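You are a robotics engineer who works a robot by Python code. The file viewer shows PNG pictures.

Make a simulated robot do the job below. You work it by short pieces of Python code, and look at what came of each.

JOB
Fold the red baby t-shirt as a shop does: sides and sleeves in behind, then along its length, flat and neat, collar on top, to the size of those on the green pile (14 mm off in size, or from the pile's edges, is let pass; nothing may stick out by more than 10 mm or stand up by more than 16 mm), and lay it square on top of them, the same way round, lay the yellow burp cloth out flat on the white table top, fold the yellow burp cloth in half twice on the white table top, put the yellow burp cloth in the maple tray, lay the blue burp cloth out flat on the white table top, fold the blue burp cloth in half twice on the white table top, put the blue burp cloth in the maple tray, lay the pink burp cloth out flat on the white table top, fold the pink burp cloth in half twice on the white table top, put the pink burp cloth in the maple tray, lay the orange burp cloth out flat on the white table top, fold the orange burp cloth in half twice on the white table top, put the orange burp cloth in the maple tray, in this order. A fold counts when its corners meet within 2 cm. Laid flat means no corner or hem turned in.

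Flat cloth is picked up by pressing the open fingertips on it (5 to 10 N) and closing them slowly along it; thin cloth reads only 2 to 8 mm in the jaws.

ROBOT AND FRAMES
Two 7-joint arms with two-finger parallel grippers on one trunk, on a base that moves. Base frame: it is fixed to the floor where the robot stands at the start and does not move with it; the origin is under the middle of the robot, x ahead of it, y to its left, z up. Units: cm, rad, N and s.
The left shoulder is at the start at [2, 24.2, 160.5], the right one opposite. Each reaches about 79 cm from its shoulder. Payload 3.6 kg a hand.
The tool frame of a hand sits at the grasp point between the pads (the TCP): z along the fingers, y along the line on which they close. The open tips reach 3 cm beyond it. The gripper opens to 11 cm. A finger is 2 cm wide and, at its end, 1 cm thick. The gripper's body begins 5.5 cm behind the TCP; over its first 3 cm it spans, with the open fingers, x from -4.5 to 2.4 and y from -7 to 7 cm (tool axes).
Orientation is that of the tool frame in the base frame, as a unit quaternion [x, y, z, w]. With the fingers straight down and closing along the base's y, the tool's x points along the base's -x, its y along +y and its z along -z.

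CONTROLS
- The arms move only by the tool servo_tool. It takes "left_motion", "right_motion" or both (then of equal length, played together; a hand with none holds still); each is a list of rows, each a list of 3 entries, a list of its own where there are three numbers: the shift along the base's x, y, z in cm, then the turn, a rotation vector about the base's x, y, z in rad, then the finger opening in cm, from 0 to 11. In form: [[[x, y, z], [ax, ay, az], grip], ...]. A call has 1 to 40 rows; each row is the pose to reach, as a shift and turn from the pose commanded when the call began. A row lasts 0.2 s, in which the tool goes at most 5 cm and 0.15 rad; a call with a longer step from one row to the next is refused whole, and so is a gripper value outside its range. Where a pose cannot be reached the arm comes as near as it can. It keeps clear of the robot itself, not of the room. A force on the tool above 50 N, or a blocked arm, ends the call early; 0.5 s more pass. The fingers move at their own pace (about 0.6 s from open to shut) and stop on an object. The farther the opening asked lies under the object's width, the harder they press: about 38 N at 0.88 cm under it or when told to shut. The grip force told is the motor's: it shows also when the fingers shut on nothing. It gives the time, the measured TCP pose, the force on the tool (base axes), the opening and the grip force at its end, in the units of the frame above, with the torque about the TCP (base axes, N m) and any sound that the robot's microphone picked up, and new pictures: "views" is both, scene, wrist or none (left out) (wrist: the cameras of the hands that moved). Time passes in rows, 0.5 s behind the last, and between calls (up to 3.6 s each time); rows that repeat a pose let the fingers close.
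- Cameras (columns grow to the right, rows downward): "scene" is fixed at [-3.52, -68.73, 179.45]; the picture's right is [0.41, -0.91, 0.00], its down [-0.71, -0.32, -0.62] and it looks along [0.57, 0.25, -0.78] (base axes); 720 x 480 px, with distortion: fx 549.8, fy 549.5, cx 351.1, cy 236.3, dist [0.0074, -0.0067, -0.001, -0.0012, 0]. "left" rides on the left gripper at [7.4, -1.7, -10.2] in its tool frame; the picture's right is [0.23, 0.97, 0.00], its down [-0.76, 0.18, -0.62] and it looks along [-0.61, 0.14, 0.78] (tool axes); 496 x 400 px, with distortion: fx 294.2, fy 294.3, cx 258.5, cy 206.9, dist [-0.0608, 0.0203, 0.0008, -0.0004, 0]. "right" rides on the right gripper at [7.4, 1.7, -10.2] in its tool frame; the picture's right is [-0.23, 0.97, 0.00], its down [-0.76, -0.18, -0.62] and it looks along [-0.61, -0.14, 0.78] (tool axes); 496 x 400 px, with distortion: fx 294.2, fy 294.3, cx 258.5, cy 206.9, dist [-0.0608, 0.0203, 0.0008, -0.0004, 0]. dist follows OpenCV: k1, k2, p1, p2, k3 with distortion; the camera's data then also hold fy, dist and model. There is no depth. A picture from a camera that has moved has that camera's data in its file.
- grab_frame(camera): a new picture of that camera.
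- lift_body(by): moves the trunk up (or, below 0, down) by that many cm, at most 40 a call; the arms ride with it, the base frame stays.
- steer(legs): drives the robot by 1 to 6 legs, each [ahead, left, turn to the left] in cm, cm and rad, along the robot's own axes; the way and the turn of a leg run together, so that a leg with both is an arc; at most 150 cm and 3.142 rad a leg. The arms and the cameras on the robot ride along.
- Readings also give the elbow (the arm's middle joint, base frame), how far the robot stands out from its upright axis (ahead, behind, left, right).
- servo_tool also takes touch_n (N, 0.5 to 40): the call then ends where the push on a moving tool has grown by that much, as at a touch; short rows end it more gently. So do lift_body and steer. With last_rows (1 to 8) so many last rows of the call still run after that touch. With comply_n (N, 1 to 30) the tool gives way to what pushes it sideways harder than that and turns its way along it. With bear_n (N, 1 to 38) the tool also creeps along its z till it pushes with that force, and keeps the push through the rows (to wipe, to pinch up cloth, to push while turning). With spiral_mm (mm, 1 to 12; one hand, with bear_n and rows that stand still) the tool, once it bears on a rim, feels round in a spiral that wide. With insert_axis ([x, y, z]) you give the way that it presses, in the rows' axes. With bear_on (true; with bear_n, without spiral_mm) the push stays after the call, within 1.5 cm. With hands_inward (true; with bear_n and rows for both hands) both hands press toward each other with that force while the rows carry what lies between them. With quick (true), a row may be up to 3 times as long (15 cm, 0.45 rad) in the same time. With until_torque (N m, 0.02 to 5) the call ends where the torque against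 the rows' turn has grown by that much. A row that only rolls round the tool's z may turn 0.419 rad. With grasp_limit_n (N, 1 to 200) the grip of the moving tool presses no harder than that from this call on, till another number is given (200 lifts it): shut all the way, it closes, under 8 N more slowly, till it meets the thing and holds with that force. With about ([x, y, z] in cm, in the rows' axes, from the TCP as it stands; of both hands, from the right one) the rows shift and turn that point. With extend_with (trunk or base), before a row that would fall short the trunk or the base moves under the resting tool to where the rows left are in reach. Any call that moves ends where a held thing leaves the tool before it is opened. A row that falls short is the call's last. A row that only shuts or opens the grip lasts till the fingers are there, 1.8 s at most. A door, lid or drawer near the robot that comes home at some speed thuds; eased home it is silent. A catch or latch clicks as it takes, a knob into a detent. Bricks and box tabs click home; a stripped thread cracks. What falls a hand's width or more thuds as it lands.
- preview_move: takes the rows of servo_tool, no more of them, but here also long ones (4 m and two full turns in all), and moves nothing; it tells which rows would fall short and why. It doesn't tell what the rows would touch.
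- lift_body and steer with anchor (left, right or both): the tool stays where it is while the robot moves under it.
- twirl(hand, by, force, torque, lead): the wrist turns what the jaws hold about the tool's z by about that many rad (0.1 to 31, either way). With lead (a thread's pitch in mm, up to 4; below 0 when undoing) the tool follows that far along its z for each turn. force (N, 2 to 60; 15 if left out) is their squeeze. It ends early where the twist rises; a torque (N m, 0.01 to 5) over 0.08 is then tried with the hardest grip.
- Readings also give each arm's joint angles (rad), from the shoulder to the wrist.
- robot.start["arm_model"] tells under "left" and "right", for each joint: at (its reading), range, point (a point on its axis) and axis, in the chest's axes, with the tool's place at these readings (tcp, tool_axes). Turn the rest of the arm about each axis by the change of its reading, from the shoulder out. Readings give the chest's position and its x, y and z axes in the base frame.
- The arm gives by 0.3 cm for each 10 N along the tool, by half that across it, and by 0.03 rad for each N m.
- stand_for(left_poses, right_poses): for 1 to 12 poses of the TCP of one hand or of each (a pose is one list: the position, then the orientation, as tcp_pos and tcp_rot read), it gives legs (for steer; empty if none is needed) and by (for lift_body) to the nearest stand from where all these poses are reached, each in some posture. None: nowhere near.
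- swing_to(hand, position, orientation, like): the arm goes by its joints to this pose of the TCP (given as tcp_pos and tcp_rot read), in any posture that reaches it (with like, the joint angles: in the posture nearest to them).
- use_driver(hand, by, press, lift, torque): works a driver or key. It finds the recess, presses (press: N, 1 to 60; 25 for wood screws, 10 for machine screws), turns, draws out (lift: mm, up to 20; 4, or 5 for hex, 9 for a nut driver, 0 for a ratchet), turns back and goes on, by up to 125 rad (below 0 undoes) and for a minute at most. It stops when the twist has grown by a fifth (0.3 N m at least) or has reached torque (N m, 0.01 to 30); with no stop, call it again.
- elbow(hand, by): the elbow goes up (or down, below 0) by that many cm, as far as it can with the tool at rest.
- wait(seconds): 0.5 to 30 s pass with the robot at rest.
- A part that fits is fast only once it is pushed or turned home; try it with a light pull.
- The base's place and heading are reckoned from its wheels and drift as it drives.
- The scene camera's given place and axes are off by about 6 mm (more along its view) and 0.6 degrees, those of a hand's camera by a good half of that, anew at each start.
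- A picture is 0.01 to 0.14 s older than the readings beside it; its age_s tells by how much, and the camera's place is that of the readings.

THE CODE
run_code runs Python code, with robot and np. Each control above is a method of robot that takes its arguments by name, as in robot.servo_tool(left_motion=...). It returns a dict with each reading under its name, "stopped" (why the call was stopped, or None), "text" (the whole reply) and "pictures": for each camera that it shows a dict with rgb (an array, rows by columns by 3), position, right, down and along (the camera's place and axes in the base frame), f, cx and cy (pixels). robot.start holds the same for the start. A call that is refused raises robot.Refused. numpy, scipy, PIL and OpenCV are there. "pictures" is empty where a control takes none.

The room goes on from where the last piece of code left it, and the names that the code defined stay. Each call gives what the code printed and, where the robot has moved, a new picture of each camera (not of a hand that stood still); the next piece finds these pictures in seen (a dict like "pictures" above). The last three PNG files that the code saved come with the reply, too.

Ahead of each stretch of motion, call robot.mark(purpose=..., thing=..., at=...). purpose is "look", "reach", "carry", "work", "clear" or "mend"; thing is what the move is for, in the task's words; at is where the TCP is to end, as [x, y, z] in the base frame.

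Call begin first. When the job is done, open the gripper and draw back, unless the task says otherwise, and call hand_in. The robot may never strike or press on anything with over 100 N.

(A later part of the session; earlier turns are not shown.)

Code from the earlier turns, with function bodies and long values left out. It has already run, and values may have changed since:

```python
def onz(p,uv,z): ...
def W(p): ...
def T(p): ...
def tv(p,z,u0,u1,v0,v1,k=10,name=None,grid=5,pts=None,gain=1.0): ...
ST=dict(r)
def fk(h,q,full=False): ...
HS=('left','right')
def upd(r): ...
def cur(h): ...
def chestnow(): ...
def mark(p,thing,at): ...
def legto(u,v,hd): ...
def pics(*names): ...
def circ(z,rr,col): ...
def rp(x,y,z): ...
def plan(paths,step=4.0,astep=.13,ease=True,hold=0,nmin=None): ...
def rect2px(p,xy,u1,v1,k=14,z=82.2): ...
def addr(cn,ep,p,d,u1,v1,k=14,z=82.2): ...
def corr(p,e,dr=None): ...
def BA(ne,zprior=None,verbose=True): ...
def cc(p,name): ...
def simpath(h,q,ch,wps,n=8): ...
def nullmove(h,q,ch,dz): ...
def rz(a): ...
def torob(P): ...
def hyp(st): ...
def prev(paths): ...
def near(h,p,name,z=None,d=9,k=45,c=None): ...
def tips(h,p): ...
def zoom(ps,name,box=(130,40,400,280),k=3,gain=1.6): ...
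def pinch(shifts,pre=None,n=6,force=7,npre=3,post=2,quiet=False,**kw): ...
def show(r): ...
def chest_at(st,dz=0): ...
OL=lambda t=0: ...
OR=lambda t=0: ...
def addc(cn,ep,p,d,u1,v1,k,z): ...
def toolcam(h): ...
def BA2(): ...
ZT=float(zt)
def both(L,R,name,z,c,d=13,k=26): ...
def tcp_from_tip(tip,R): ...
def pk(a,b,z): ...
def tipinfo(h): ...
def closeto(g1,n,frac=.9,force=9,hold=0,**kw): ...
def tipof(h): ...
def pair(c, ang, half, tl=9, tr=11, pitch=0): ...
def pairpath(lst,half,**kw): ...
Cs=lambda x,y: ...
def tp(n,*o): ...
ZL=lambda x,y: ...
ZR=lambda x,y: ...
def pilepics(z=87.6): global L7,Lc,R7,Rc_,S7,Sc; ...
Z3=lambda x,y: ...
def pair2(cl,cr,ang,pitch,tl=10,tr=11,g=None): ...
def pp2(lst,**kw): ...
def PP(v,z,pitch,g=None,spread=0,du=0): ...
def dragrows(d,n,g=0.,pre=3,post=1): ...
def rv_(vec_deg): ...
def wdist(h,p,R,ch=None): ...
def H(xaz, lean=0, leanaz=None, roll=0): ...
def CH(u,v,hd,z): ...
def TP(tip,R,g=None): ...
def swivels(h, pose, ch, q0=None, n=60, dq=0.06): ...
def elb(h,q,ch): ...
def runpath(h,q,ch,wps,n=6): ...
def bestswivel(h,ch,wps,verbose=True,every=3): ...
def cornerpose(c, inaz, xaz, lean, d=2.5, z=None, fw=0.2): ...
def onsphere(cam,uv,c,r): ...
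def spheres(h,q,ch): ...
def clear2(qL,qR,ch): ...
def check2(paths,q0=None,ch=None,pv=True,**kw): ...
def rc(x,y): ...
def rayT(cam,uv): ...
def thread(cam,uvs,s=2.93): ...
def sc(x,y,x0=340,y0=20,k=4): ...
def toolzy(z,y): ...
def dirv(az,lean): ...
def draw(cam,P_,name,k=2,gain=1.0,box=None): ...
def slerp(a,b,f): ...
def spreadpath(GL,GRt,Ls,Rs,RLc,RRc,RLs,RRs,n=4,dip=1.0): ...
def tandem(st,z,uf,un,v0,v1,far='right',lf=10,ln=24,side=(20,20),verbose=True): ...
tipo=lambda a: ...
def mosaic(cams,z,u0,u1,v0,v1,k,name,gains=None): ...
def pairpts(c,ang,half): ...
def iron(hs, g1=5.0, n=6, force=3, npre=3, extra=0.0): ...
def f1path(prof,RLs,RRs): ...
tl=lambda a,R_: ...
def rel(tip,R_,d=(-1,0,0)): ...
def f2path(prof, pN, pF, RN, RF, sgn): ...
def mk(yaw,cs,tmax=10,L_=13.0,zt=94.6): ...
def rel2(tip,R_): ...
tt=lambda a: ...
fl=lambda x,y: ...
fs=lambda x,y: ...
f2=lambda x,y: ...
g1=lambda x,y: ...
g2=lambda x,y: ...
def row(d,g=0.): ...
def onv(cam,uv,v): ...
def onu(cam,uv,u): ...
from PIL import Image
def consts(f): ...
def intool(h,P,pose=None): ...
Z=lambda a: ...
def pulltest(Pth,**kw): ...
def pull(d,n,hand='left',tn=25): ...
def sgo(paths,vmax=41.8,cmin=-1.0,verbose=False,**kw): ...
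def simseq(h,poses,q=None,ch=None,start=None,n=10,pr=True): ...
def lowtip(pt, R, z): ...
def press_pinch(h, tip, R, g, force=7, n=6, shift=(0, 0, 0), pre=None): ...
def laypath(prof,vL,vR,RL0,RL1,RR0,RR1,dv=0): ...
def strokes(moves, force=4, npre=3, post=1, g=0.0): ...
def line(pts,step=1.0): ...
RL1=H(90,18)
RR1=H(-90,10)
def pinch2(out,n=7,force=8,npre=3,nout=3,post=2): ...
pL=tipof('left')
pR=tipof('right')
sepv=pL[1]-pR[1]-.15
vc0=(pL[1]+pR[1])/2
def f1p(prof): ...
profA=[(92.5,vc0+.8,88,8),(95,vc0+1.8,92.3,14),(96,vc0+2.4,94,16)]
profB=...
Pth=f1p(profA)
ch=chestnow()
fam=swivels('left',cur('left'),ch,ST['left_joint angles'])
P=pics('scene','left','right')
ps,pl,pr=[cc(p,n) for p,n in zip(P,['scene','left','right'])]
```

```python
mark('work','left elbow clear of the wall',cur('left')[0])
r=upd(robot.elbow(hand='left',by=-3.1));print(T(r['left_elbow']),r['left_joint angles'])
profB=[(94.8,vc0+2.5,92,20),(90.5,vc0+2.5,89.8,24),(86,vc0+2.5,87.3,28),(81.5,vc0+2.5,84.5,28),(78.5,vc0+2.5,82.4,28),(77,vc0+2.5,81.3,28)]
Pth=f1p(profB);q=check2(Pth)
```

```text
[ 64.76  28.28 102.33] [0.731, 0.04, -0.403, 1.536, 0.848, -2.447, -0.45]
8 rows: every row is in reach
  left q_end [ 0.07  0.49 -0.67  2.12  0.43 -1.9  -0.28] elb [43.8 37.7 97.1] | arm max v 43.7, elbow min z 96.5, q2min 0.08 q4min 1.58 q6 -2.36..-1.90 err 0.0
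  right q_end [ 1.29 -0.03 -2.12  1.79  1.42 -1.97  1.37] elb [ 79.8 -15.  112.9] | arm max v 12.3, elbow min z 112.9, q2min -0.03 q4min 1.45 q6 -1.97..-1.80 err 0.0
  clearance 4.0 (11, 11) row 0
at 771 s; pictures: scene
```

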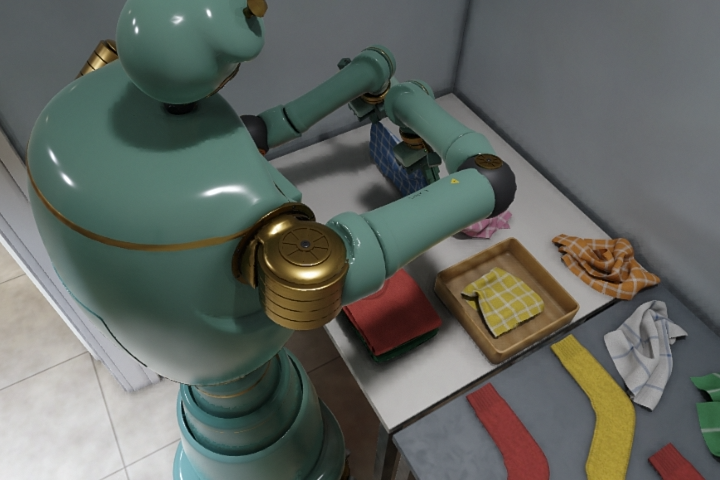

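```python
def f1q(prof,l1):
    n=len(prof)
    return {'left':[TP([u_+.15,v_+sepv/2+.1,z_+.14+.012*(l1-18)*min(1,(i+1)/3)],tl(a,H(90,18+(l1-18)*min(1,(i+1)/3))),0) for i,(u_,v_,z_,a) in enumerate(prof)],'right':[TP([u_-.15,v_-sepv/2,z_],tl(a,RR1),0) for u_,v_,z_,a in prof]}
profB=[(94.8,vc0+2.3,92,20),(90.5,vc0+2.1,89.8,24),(86,vc0+2,87.3,28),(81.5,vc0+2,84.5,28),(78.5,vc0+2,82.4,28),(77,vc0+2,81.3,28)]
check2(f1q(profB,28),pv=False)
q0=[q for q in fam if abs(q[1]+.115)<.02 and q[0]<1][0]
check2(f1q(profB,18),q0={'left':q0},pv=False);check2(f1q(profB,26),q0={'left':q0},pv=False);
```

```text
left q_end [ 0.13  0.41 -0.78  2.04  0.35 -2.12 -0.12] elb [45.7 35.5 96.2] | arm max v 41.5, elbow min z 96.0, q2min 0.07 q4min 1.56 q6 -2.38..-2.12 err 0.0
  right q_end [ 1.29 -0.01 -2.12  1.81  1.42 -1.98  1.37] elb [ 80.  -15.5 112.9] | arm max v 12.2, elbow min z 112.9, q2min -0.01 q4min 1.45 q6 -1.98..-1.80 err 0.0
  clearance 0.8 (11, 11) row 7
  left q_end [-0.06  0.29 -0.49  2.11  0.28 -1.83 -0.54] elb [41.1 32.  95.3] | arm max v 38.0, elbow min z 94.8, q2min -0.08 q4min 1.58 q6 -2.31..-1.83 err 0.0
  right q_end [ 1.29 -0.01 -2.12  1.81  1.42 -1.98  1.37] elb [ 80.  -15.5 112.9] | arm max v 12.2, elbow min z 112.9, q2min -0.01 q4min 1.45 q6 -1.98..-1.80 err 0.0
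  clearance 4.1 (11, 11) row 0
  left q_end [-0.02  0.27 -0.59  2.05  0.17 -1.95 -0.41] elb [42.4 31.1 95. ] | arm max v 37.1, elbow min z 94.6, q2min -0.08 q4min 1.57 q6 -2.31..-1.95 err 0.0
  right q_end [ 1.29 -0.01 -2.12  1.81  1.42 -1.98  1.37] elb [ 80.  -15.5 112.9] | arm max v 12.2, elbow min z 112.9, q2min -0.01 q4min 1.45 q6 -1.98..-1.80 err 0.0
  clearance 1.4 (11, 11) row 7
at 771 s; pictures: none, as the robot has not moved
```

```python
r=upd(robot.elbow(hand='left',by=-1.5));print(T(r['left_elbow']),r['left_joint angles'],r['text'][:200])
Pth=f1q(profB,19);q=check2(Pth)
mark('work','blue burp cloth',Pth['right'][-1][0])
r=sgo(Pth,step=[2.5,3,3,3,2.4,1.5],vmax=41.0)
P=pics('scene','left','right');ps,pl,pr=[cc(p,n) for p,n in zip(P,['scene','left','right'])];zoom(P[1:],'/tmp/z.png',box=(0,0,496,300),k=2,gain=1.6)
mosaic([ps,pl,pr],ZT+.6,72,100,-4,32,17,'/tmp/m.png',gains=[1.35,1.7,1.3])
```

```text
[ 64.68  26.96 101.79] [0.717, 0.01, -0.37, 1.536, 0.798, -2.435, -0.49] clock: 771.5
left_tcp_pos: [92.49, -35.1, 96.95]
left_tcp_rot: [0.863, 0.46, 0.201, 0.055]
left_force: [-0.4, 1.1, -0.4]
left_torque: [-0.03, 0.05, -0.03]
left_opening: 0.25
left_grip_force: 38.3
left
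8 rows: every row is in reach
  left q_end [ 0.05  0.44 -0.66  2.11  0.4  -1.92 -0.3 ] elb [43.5 36.5 96.6] | arm max v 42.5, elbow min z 96.1, q2min 0.05 q4min 1.57 q6 -2.36..-1.92 err 0.0
  right q_end [ 1.29 -0.01 -2.12  1.81  1.41 -1.97  1.37] elb [ 79.9 -15.5 112.9] | arm max v 12.2, elbow min z 112.9, q2min -0.01 q4min 1.45 q6 -1.97..-1.80 err 0.0
  clearance 3.8 (11, 11) row 7
  left q_end [ 0.05  0.44 -0.66  2.11  0.4  -1.92 -0.3 ] elb [43.5 36.5 96.6] | arm max v 42.5, elbow min z 96.0, q2min 0.04 q4min 1.55 q6 -2.38..-1.92 err 0.0
  right q_end [ 1.29 -0.01 -2.12  1.81  1.41 -1.98  1.37] elb [ 79.9 -15.6 112.9] | arm max v 12.2, elbow min z 112.9, q2min -0.01 q4min 1.43 q6 -1.98..-1.80 err 0.0
  clearance 3.8 (11, 11) row 10
Traceback (most recent call last):
  File "code355", line 5, in <module>
    r=sgo(Pth,step=[2.5,3,3,3,2.4,1.5],vmax=41.0)
  File "code304", line 22, in sgo
    check2(paths,pv=False,**pk);raise RuntimeError('not moved: '+'; '.join(bad))
                                ^^^^^^^^^^^^^^^^^^^^^^^^^^^^^^^^^^^^^^^^^^^^^^^^
RuntimeError: not moved: left max v 42.5
at 772 s; pictures: scene
```

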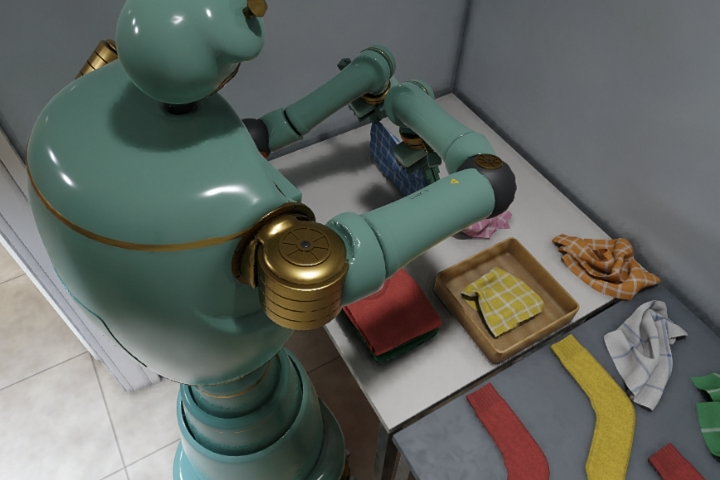

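```python
def f1q(prof,l1,aL=1.):
    return {'left':[TP([u_+.15,v_+sepv/2+.1,z_+.14+.012*(l1-18)*min(1,(i+1)/3)],tl(16+(a-16)*aL,H(90,18+(l1-18)*min(1,(i+1)/3))),0) for i,(u_,v_,z_,a) in enumerate(prof)],'right':[TP([u_-.15,v_-sepv/2,z_],tl(a,RR1),0) for u_,v_,z_,a in prof]}
profB=[(94.8,vc0+2.2,92,20),(90.5,vc0+1.9,89.8,24),(86,vc0+1.6,87.3,28),(81.5,vc0+1.5,84.5,28),(78.5,vc0+1.5,82.4,28),(77,vc0+1.5,81.3,28)]
for l1,aL in[(27,1),(27,.5),(24,.5)]: check2(f1q(profB,l1,aL),pv=False)
```

```text
left q_end [ 0.1   0.38 -0.75  2.04  0.32 -2.09 -0.17] elb [45.1 34.6 95.9] | arm max v 40.6, elbow min z 95.7, q2min 0.04 q4min 1.56 q6 -2.37..-2.09 err 0.0
  right q_end [ 1.29  0.   -2.12  1.82  1.41 -1.98  1.37] elb [ 80.  -16.  112.9] | arm max v 12.1, elbow min z 112.9, q2min 0.00 q4min 1.45 q6 -1.98..-1.80 err 0.0
  clearance 1.1 (11, 11) row 4
  left q_end [ 0.12  0.32 -0.69  2.01  0.43 -2.2  -0.22] elb [46.  33.  95.4] | arm max v 39.0, elbow min z 95.4, q2min 0.03 q4min 1.55 q6 -2.38..-2.20 err 0.0
  right q_end [ 1.29  0.   -2.12  1.82  1.41 -1.98  1.37] elb [ 80.  -16.  112.9] | arm max v 12.1, elbow min z 112.9, q2min 0.00 q4min 1.45 q6 -1.98..-1.80 err 0.0
  clearance 1.4 (11, 11) row 7
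  left q_end [ 0.1   0.33 -0.67  2.04  0.46 -2.15 -0.26] elb [45.6 33.6 95.6] | arm max v 39.6, elbow min z 95.4, q2min 0.04 q4min 1.55 q6 -2.38..-2.15 err 0.0
  right q_end [ 1.29  0.   -2.12  1.82  1.41 -1.98  1.37] elb [ 80.  -16.  112.9] | arm max v 12.1, elbow min z 112.9, q2min 0.00 q4min 1.45 q6 -1.98..-1.80 err 0.0
  clearance 2.4 (11, 11) row 7
at 772 s; pictures: none, as the robot has not moved
```

```python
Pth=f1q(profB,25,.65)
mark('work','blue burp cloth',Pth['right'][-1][0])
r=sgo(Pth,step=[2.5,3,3,3,2.4,1.5],vmax=41.0)
P=pics('scene','left','right');ps,pl,pr=[cc(p,n) for p,n in zip(P,['scene','left','right'])];zoom(P[1:],'/tmp/z.png',box=(0,0,496,300),k=2,gain=1.6)
mosaic([ps,pl,pr],ZT+.6,72,100,-4,32,17,'/tmp/m.png',gains=[1.35,1.7,1.3])
```

```text
t=774.3 stopped: None
  > stops so far: 3, the hardest at 51 N
  left [76.13 25.88 84.  ] z [ 0.36  0.42 -0.83] F [-0.15 -1.48 -0.5 ] op 0.25 38.0 elb [44.94 33.6  95.56] q [ 0.09  0.34 -0.67  2.05  0.41 -2.12 -0.27]
  right [75.44  3.22 83.97] z [ 0.46 -0.17 -0.87] F [-0.03  1.22  0.  ] op 0.16 38.3 elb [ 80.02 -16.11 113.15] q [ 1.29 -0.   -2.12  1.82  1.42 -1.98  1.37]
at 774 s; pictures: scene, right, left, z.png, m.png
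```

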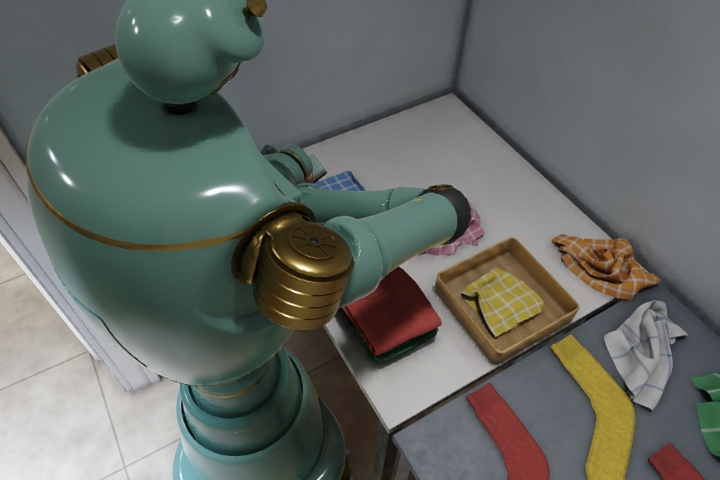

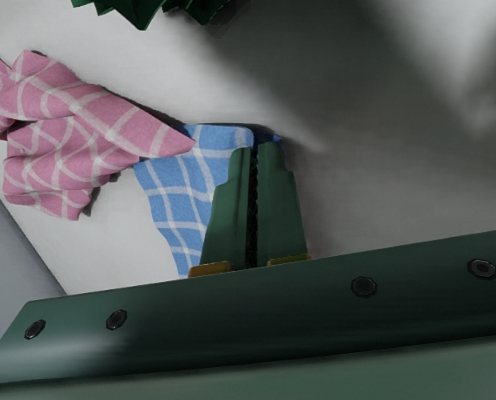

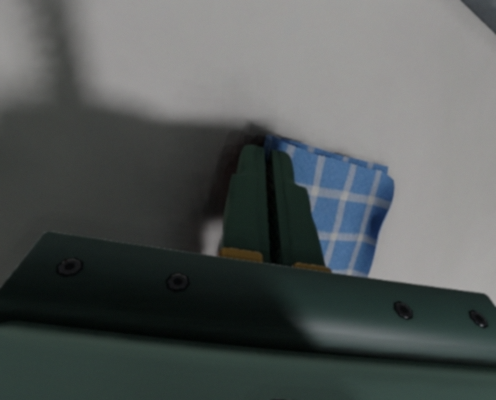

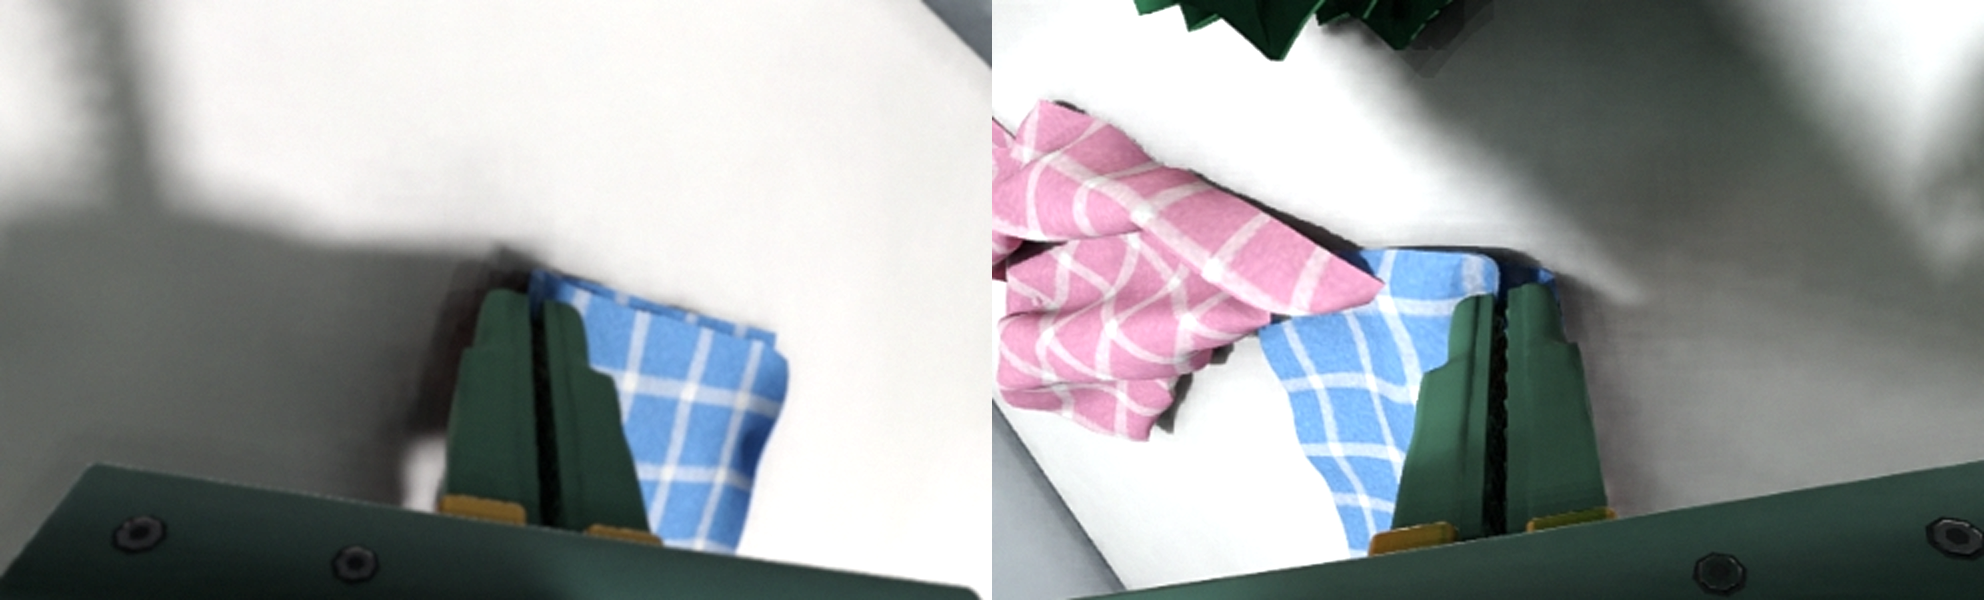

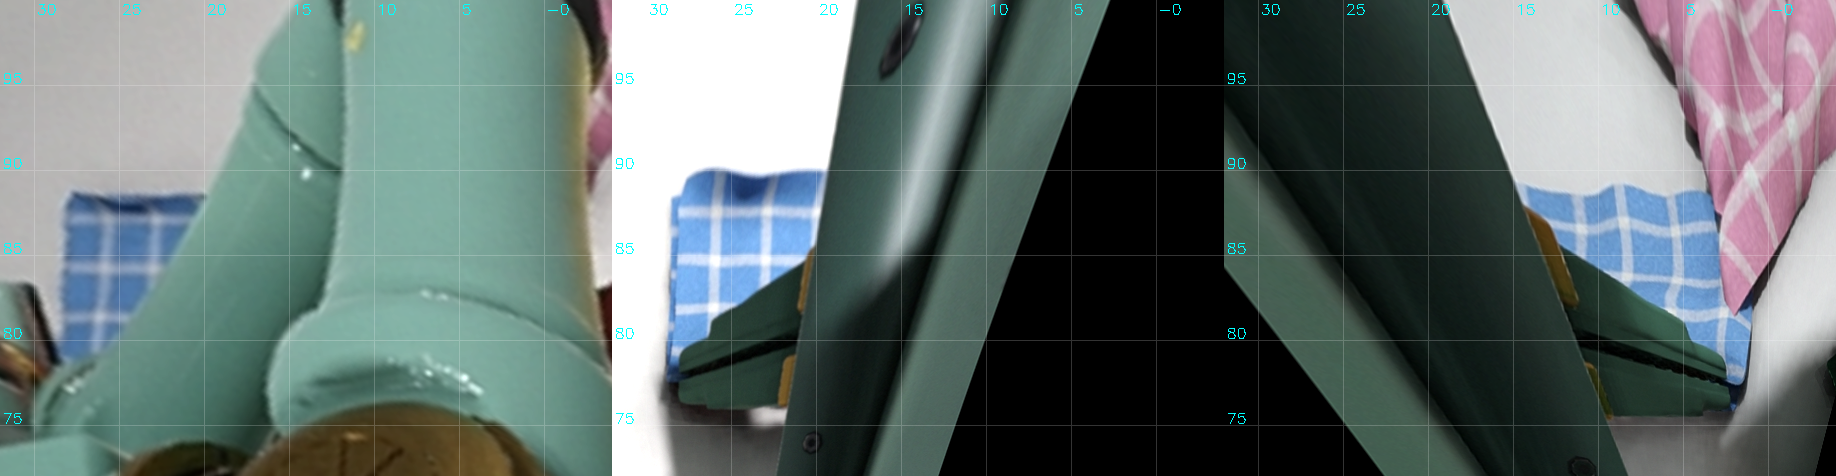

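```python
tl_,tr_=tipof('left'),tipof('right');RL0=cur('left')[1];RR0=cur('right')[1]
RN=H(180,24,0);RF=H(0,10)
Pth={'left':[TP(tl_+[-.6,0,.25],RL0,1.8),TP(tl_+[-1.2,-.8,3],RL0,2.2),TP([78,23,88],slerp(RL0,RN,.5),3.6)],
     'right':[TP(tr_+[-.6,0,.25],RR0,1.8),TP(tr_+[-1.0,.3,3],RR0,2.2),TP([88,5,88],H(-30,10,0),3.6)]}
q=check2(Pth)
mark('clear','blue burp cloth',Pth['right'][-1][0])
r=sgo(Pth,step=[1,3,4],vmax=41.0)
P=pics('scene','left','right');ps,pl,pr=[cc(p,n) for p,n in zip(P,['scene','left','right'])];zoom(P[1:],'/tmp/z.png',box=(0,0,496,300),k=2,gain=1.5)
mosaic([ps,pl,pr],ZT+.6,72,100,-4,32,17,'/tmp/m.png',gains=[1.35,1.7,1.3])
```

```text
13 rows: every row is in reach
  left q_end [ 0.02 -0.13 -0.31  2.2   0.45 -2.33  0.07] elb [45.7 19.8 94.7] | arm max v 39.5, elbow min z 94.3, q2min -0.13 q4min 2.05 q6 -2.37..-2.12 err 0.0
  right q_end [ 1.41  0.25 -1.77  1.63  1.6  -1.6  -0.49] elb [ 82.5 -22.9 117.3] | arm max v 13.0, elbow min z 112.9, q2min -0.02 q4min 1.63 q6 -2.06..-1.60 err 0.0
  clearance 1.0 (11, 11) row 2
t=777.9 stopped: None
  > stops so far: 3, the hardest at 51 N
  left [76.97 22.36 90.87] z [ 0.31  0.22 -0.93] F [-0.42  0.06  0.5 ] op 3.61 0.1 elb [45.98 21.77 94.31] q [ 0.04 -0.06 -0.35  2.2   0.54 -2.38  0.18]
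  right [87.43  4.83 90.8 ] z [ 0.17 -0.01 -0.98] F [ 0.1 -0.3  0. ] op 3.6 0.1 elb [ 82.66 -22.91 117.31] q [ 1.41  0.24 -1.78  1.63  1.6  -1.6  -0.49]
at 778 s; pictures: scene, right, left, z.png, m.png
```

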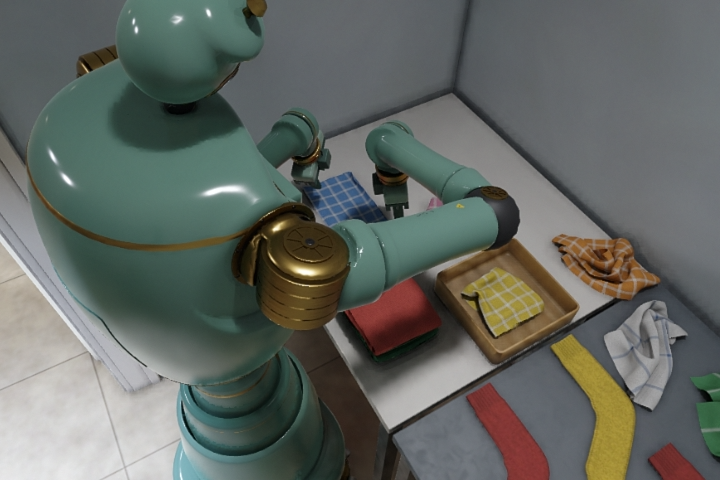

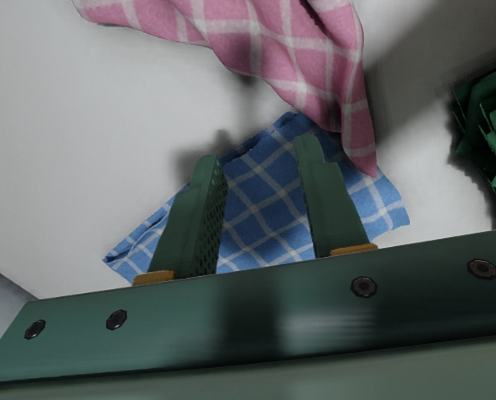

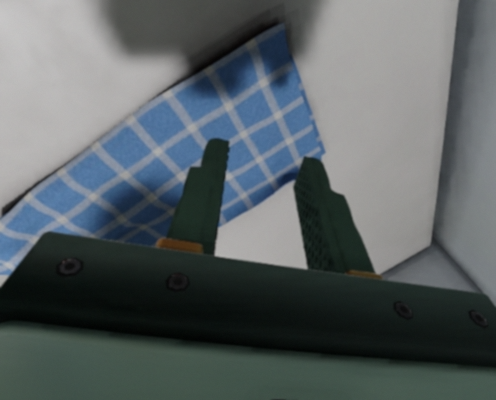

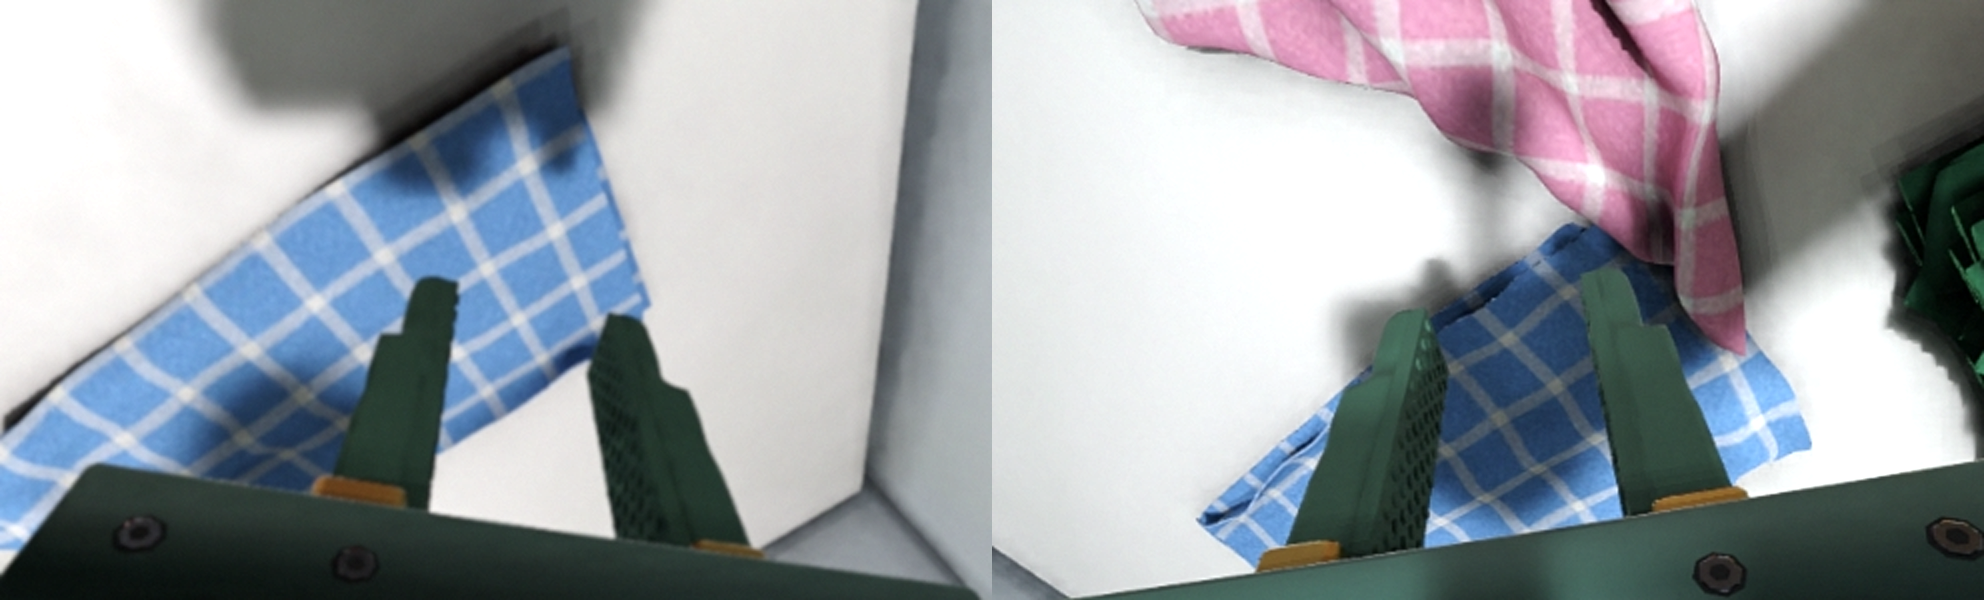

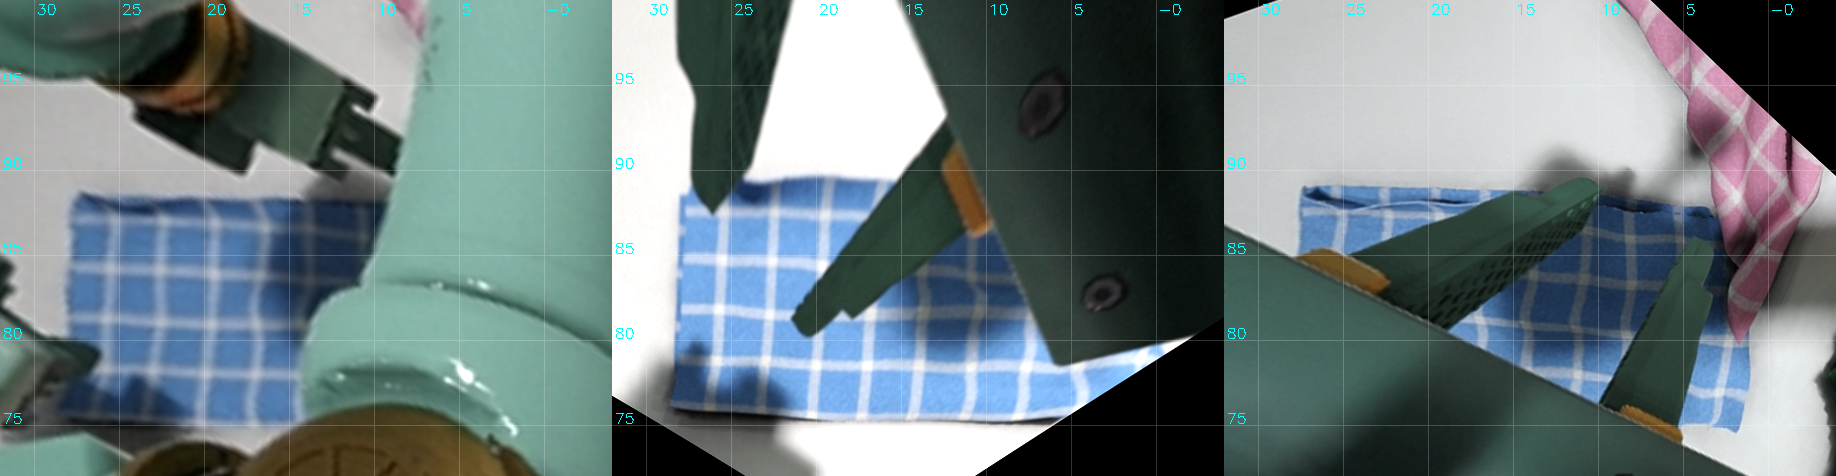

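```python
S,L,R_=pics('scene','left','right')
mosaic([cc(S,'scene'),cc(L,'left'),cc(R_,'right')],ZT+.6,68,112,-10,34,14,'m1.png')
Image.fromarray(S['rgb']).resize((1440,960),Image.BICUBIC).save('s.png')
Image.fromarray(np.hstack([L['rgb'],R_['rgb']])).resize((1984,800),Image.BICUBIC).save('w.png')
```

```text
at 778 s; pictures: m1.png, s.png, w.png
```

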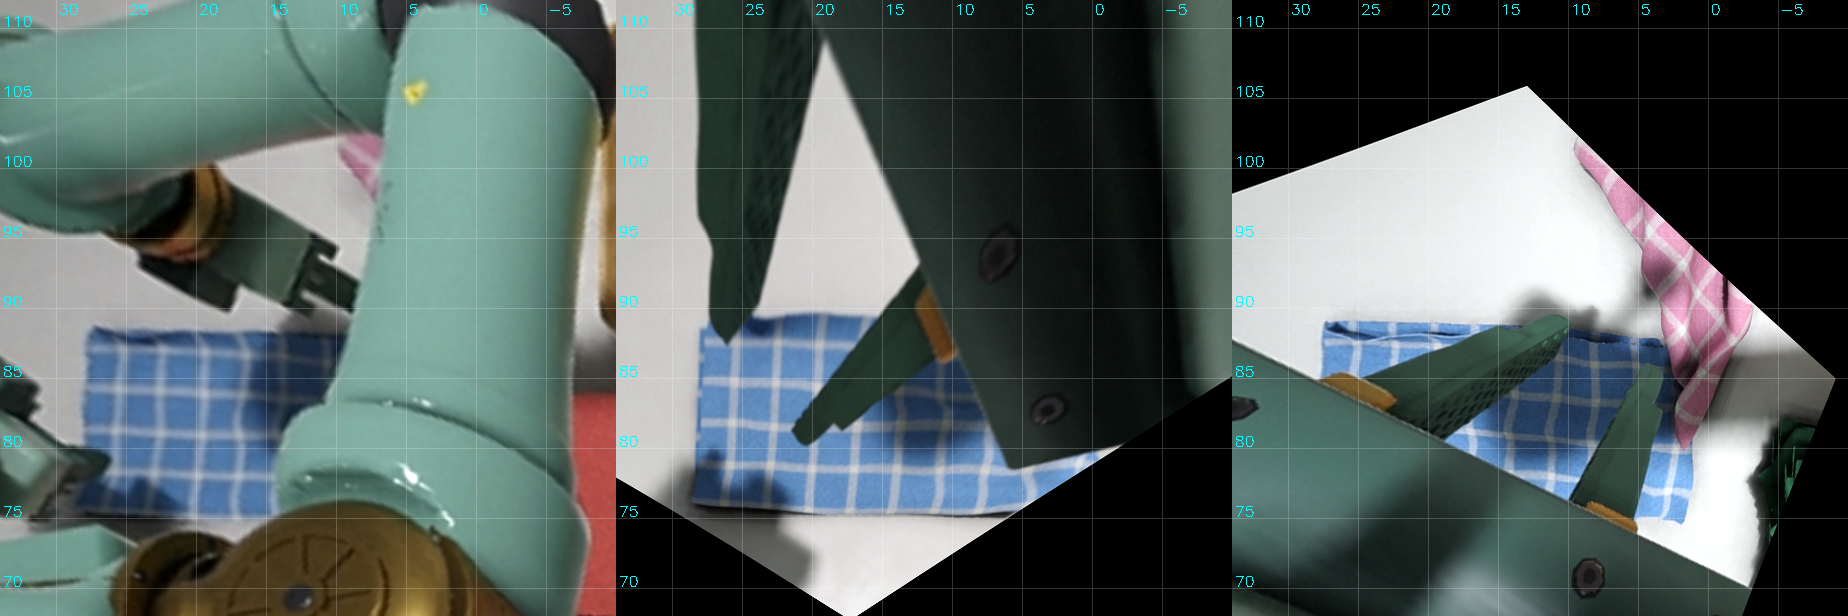

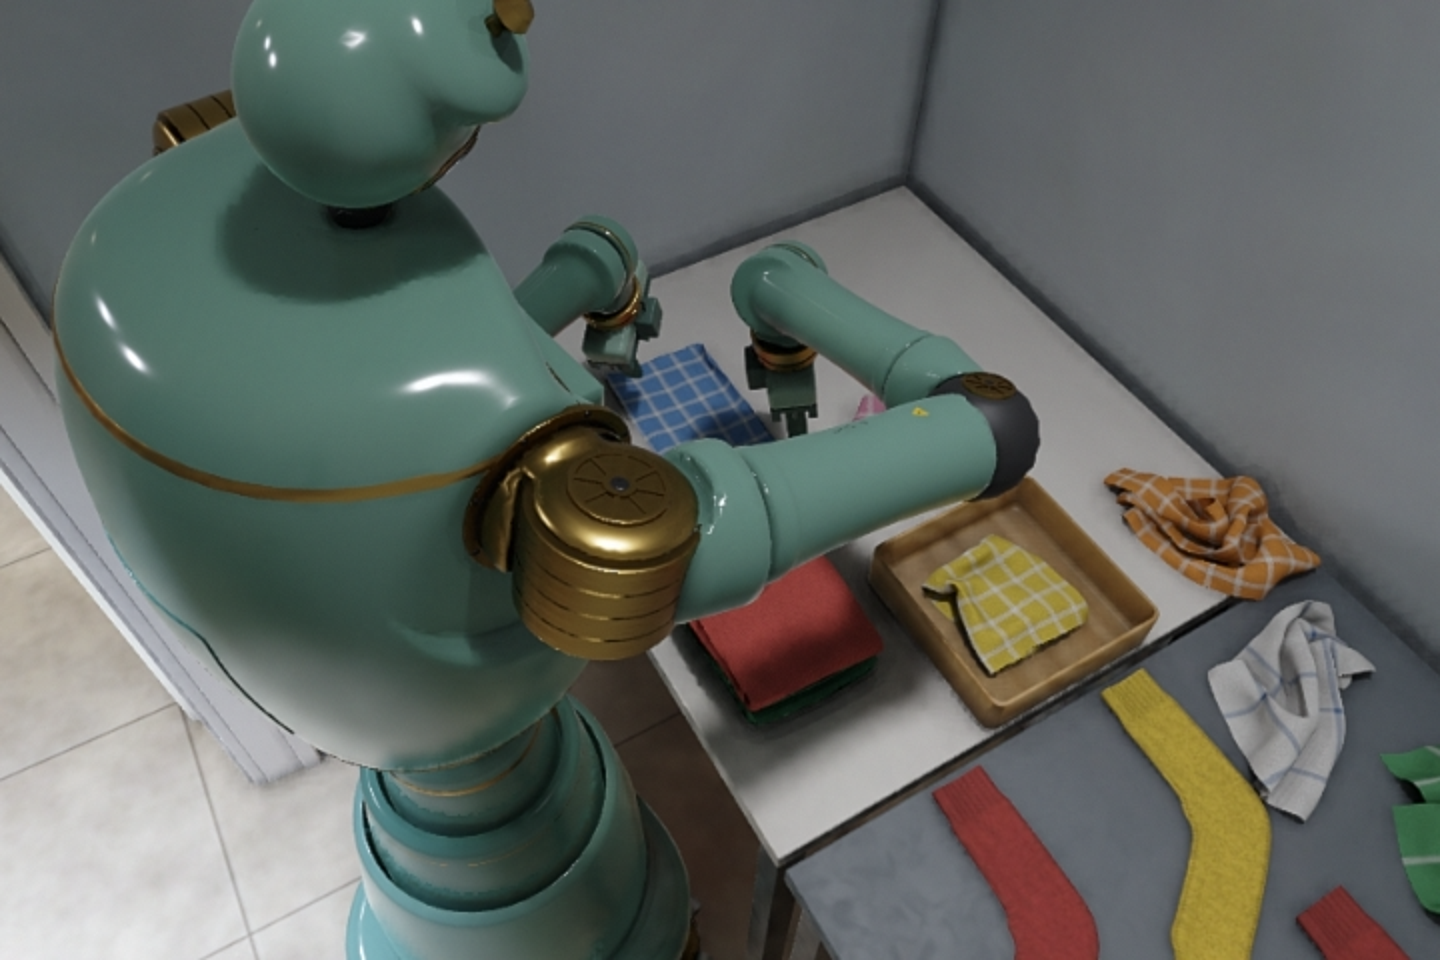

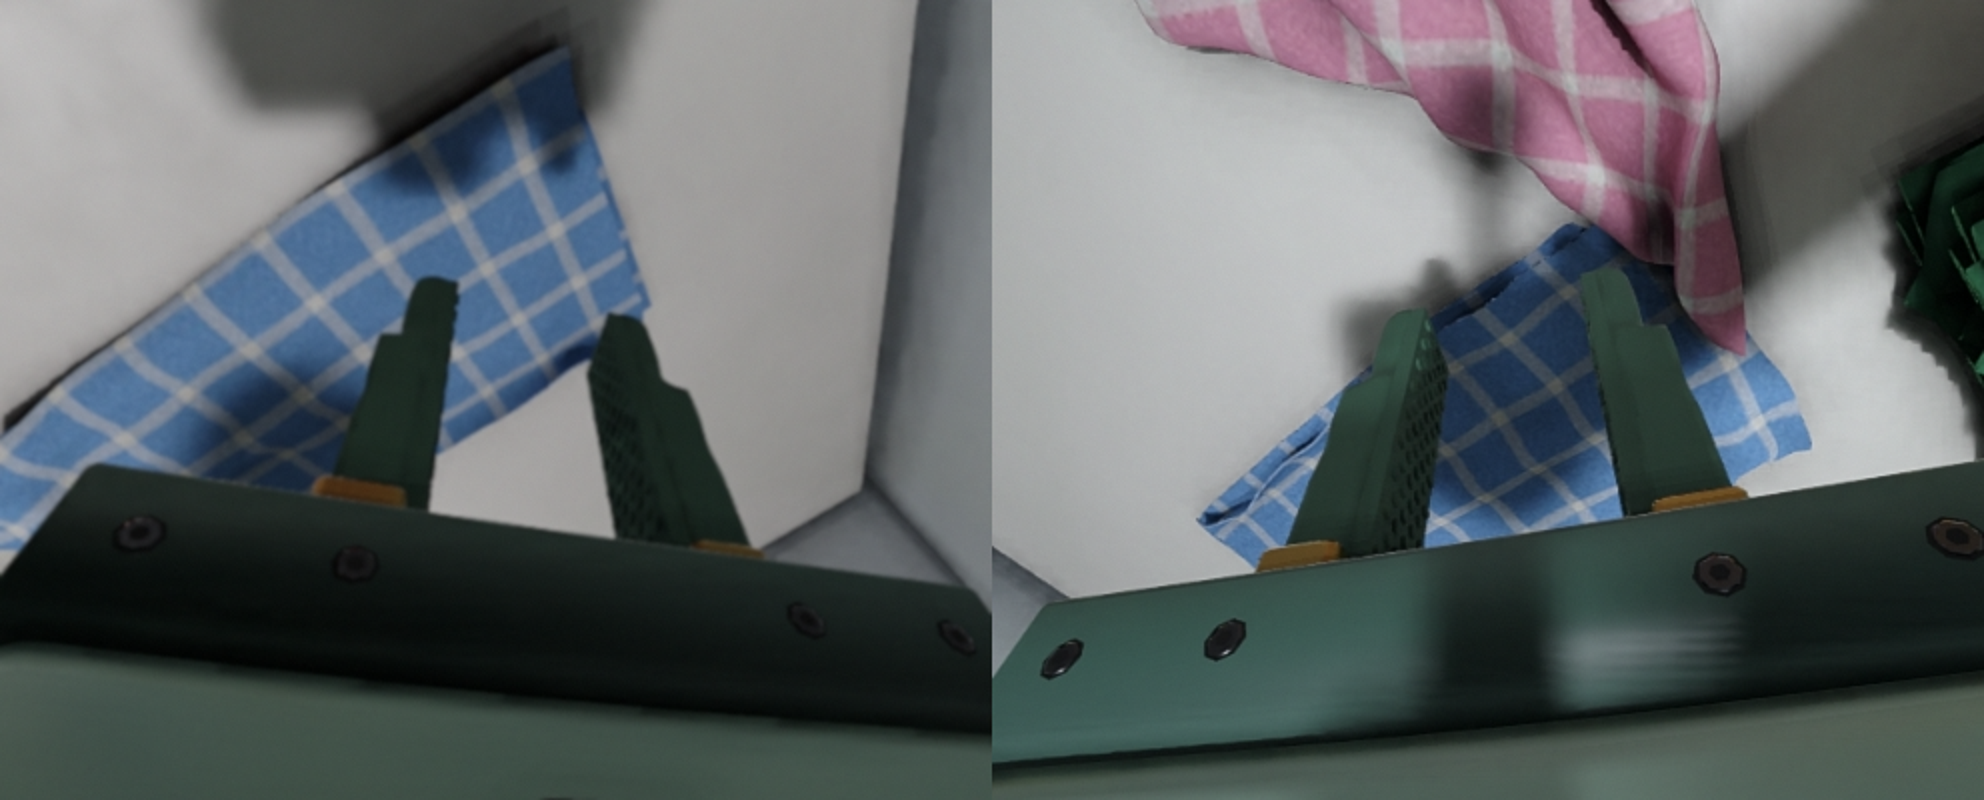

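```python
pN=np.array([77.4,14.55,ZT+.85]);pF=np.array([87.1,14.25,ZT+.55])
hov={'left':[TP(pN+[-.6,0,3],RN,3.6)],'right':[TP(pF+[0,0,3],RF,3.6)]}
q1=check2(hov)
dn={'left':[TP(pN,RN,3.6)],'right':[TP(pF,RF,3.6)]}
def simpath(paths,q0,start,**kw):
    # simulate from a given start pose without moving
    keep={k:ST[k] for k in ST}
    for h in HS:
        p,R,g=start[h];ST[h+'_tcp_pos']=list(W(p));ST[h+'_tcp_rot']=list(R.as_quat());ST[h+'_joint angles']=list(q0[h])
    try: return check2(paths,q0=q0,pv=False,**kw)
    finally: ST.update(keep)
q2=simpath(dn,q1,{h:hov[h][-1] for h in HS})
for vv in(10,12,14):
    print('v',vv)
    prof=[(82.3,14.4,84,0,0),(83,14,90,-10,0),(86,vv+.5,95,-45,-8),(90.5,vv,96,-80,-25),(92,vv,95,-90,-36),(90.5,vv,91.5,-90,-40),(87,vv,87.5,-90,-40),(83,vv,84.5,-90,-40),(79,vv,82.3,-90,-40),(76.5,vv,81.5,-90,-40)]
    simpath(f2path(prof,pN,pF,RN,RF,1),q2,{h:dn[h][-1] for h in HS})
print(chestnow())
```

```text
9 rows: every row is in reach
  left q_end [-0.17 -0.18 -0.39  2.16  0.29 -1.88  0.67] elb [40.3 17.4 95.4] | arm max v 29.8, elbow min z 94.4, q2min -0.18 q4min 2.16 q6 -2.37..-1.88 err 0.0
  right q_end [ 1.3  -0.08 -1.78  1.22  1.54 -1.53 -1.1 ] elb [ 79.6 -13.1 113.9] | arm max v 21.8, elbow min z 113.9, q2min -0.08 q4min 1.22 q6 -1.60..-1.53 err 0.0
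  clearance 3.4 (19, 13) row 7
  left q_end [-0.15 -0.12 -0.4   2.06  0.27 -1.76  0.67] elb [40.5 19.  95. ] | arm max v 29.0, elbow min z 95.0, q2min -0.16 q4min 2.06 q6 -1.84..-1.76 err 0.0
  right q_end [ 1.24 -0.1  -1.79  1.13  1.48 -1.47 -1.16] elb [ 78.6 -12.5 112.3] | arm max v 21.8, elbow min z 112.3, q2min -0.10 q4min 1.13 q6 -1.51..-1.47 err 0.0
  clearance 2.8 (19, 13) row 2
v 10
  left q_end [-0.28  0.17 -0.25  2.12  0.77 -1.19 -1.34] elb [35.1 27.8 95.8] | arm max v 33.8, elbow min z 94.4, q2min -0.39 q4min 1.95 q6 -2.59..-1.19 err 0.0
  right q_end [ 1.33 -0.23 -2.3   1.73  1.46 -2.07  1.65] elb [ 78.   -9.4 114.1] | arm max v 21.8, elbow min z 112.9, q2min -0.23 q4min 1.16 q6 -2.07..-1.49 err 0.0
  clearance 2.6 (19, 13) row 10
v 12
  left q_end [-0.3   0.12 -0.15  2.12  0.86 -1.25 -1.44] elb [34.8 26.4 95.8] | arm max v 32.5, elbow min z 94.3, q2min -0.39 q4min 1.95 q6 -2.63..-1.25 err 0.0
  right q_end [ 1.34 -0.29 -2.3   1.66  1.48 -2.03  1.61] elb [ 77.3  -7.7 114.5] | arm max v 21.8, elbow min z 112.9, q2min -0.29 q4min 1.16 q6 -2.03..-1.49 err 0.0
  clearance 2.7 (19, 13) row 10
v 14
  left q_end [-0.3   0.06 -0.04  2.12  0.95 -1.32 -1.53] elb [35.  25.  95.7] | arm max v 34.5, elbow min z 94.3, q2min -0.40 q4min 1.95 q6 -2.67..-1.32 err 0.0
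  right q_end [ 1.34 -0.35 -2.29  1.58  1.5  -1.99  1.56] elb [ 76.4  -6.2 114.7] | arm max v 21.8, elbow min z 112.9, q2min -0.35 q4min 1.16 q6 -1.99..-1.49 err 0.0
  clearance 2.7 (19, 13) row 10
(array([ 46.39,   0.5 , 125.74]), array([[ 0.98, -0.16,  0.09],
       [ 0.16,  0.99,  0.02],
       [-0.09,  0.  ,  1.  ]]))
at 778 s; pictures: scene
```

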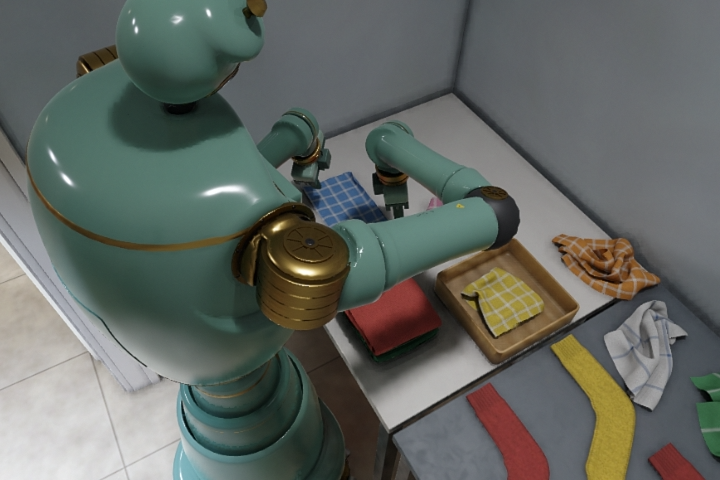

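```python
mark('reach','blue burp cloth',pN)
sgo(hov)
L,R_=pics('left','right')
a=tv(cc(L,'left'),ZT+.55,70,92,-1,31,28,None,grid=2,pts=[pN,pF],gain=1.4);b=tv(cc(R_,'right'),ZT+.55,74,96,-1,31,28,None,grid=2,pts=[pN,pF],gain=1.4)
Image.fromarray(np.hstack([a,b])).save('m1.png')
```

```text
t=780.2 stopped: None
  > stops so far: 3, the hardest at 51 N
  left [75.56 14.53 86.55] z [ 0.4   0.   -0.92] F [0.2 0.4 0.7] op 3.61 0.1 elb [41.48 21.35 94.36] q [-0.1  -0.04 -0.47  2.16  0.4  -1.96  0.85]
  right [86.73 14.57 86.46] z [ 0.17  0.   -0.99] F [-0.07 -0.92 -0.9 ] op 3.6 0.1 elb [ 79.43 -12.9  113.74] q [ 1.29 -0.1  -1.77  1.19  1.55 -1.53 -1.12]
at 780 s; pictures: scene, right, left, m1.png
```

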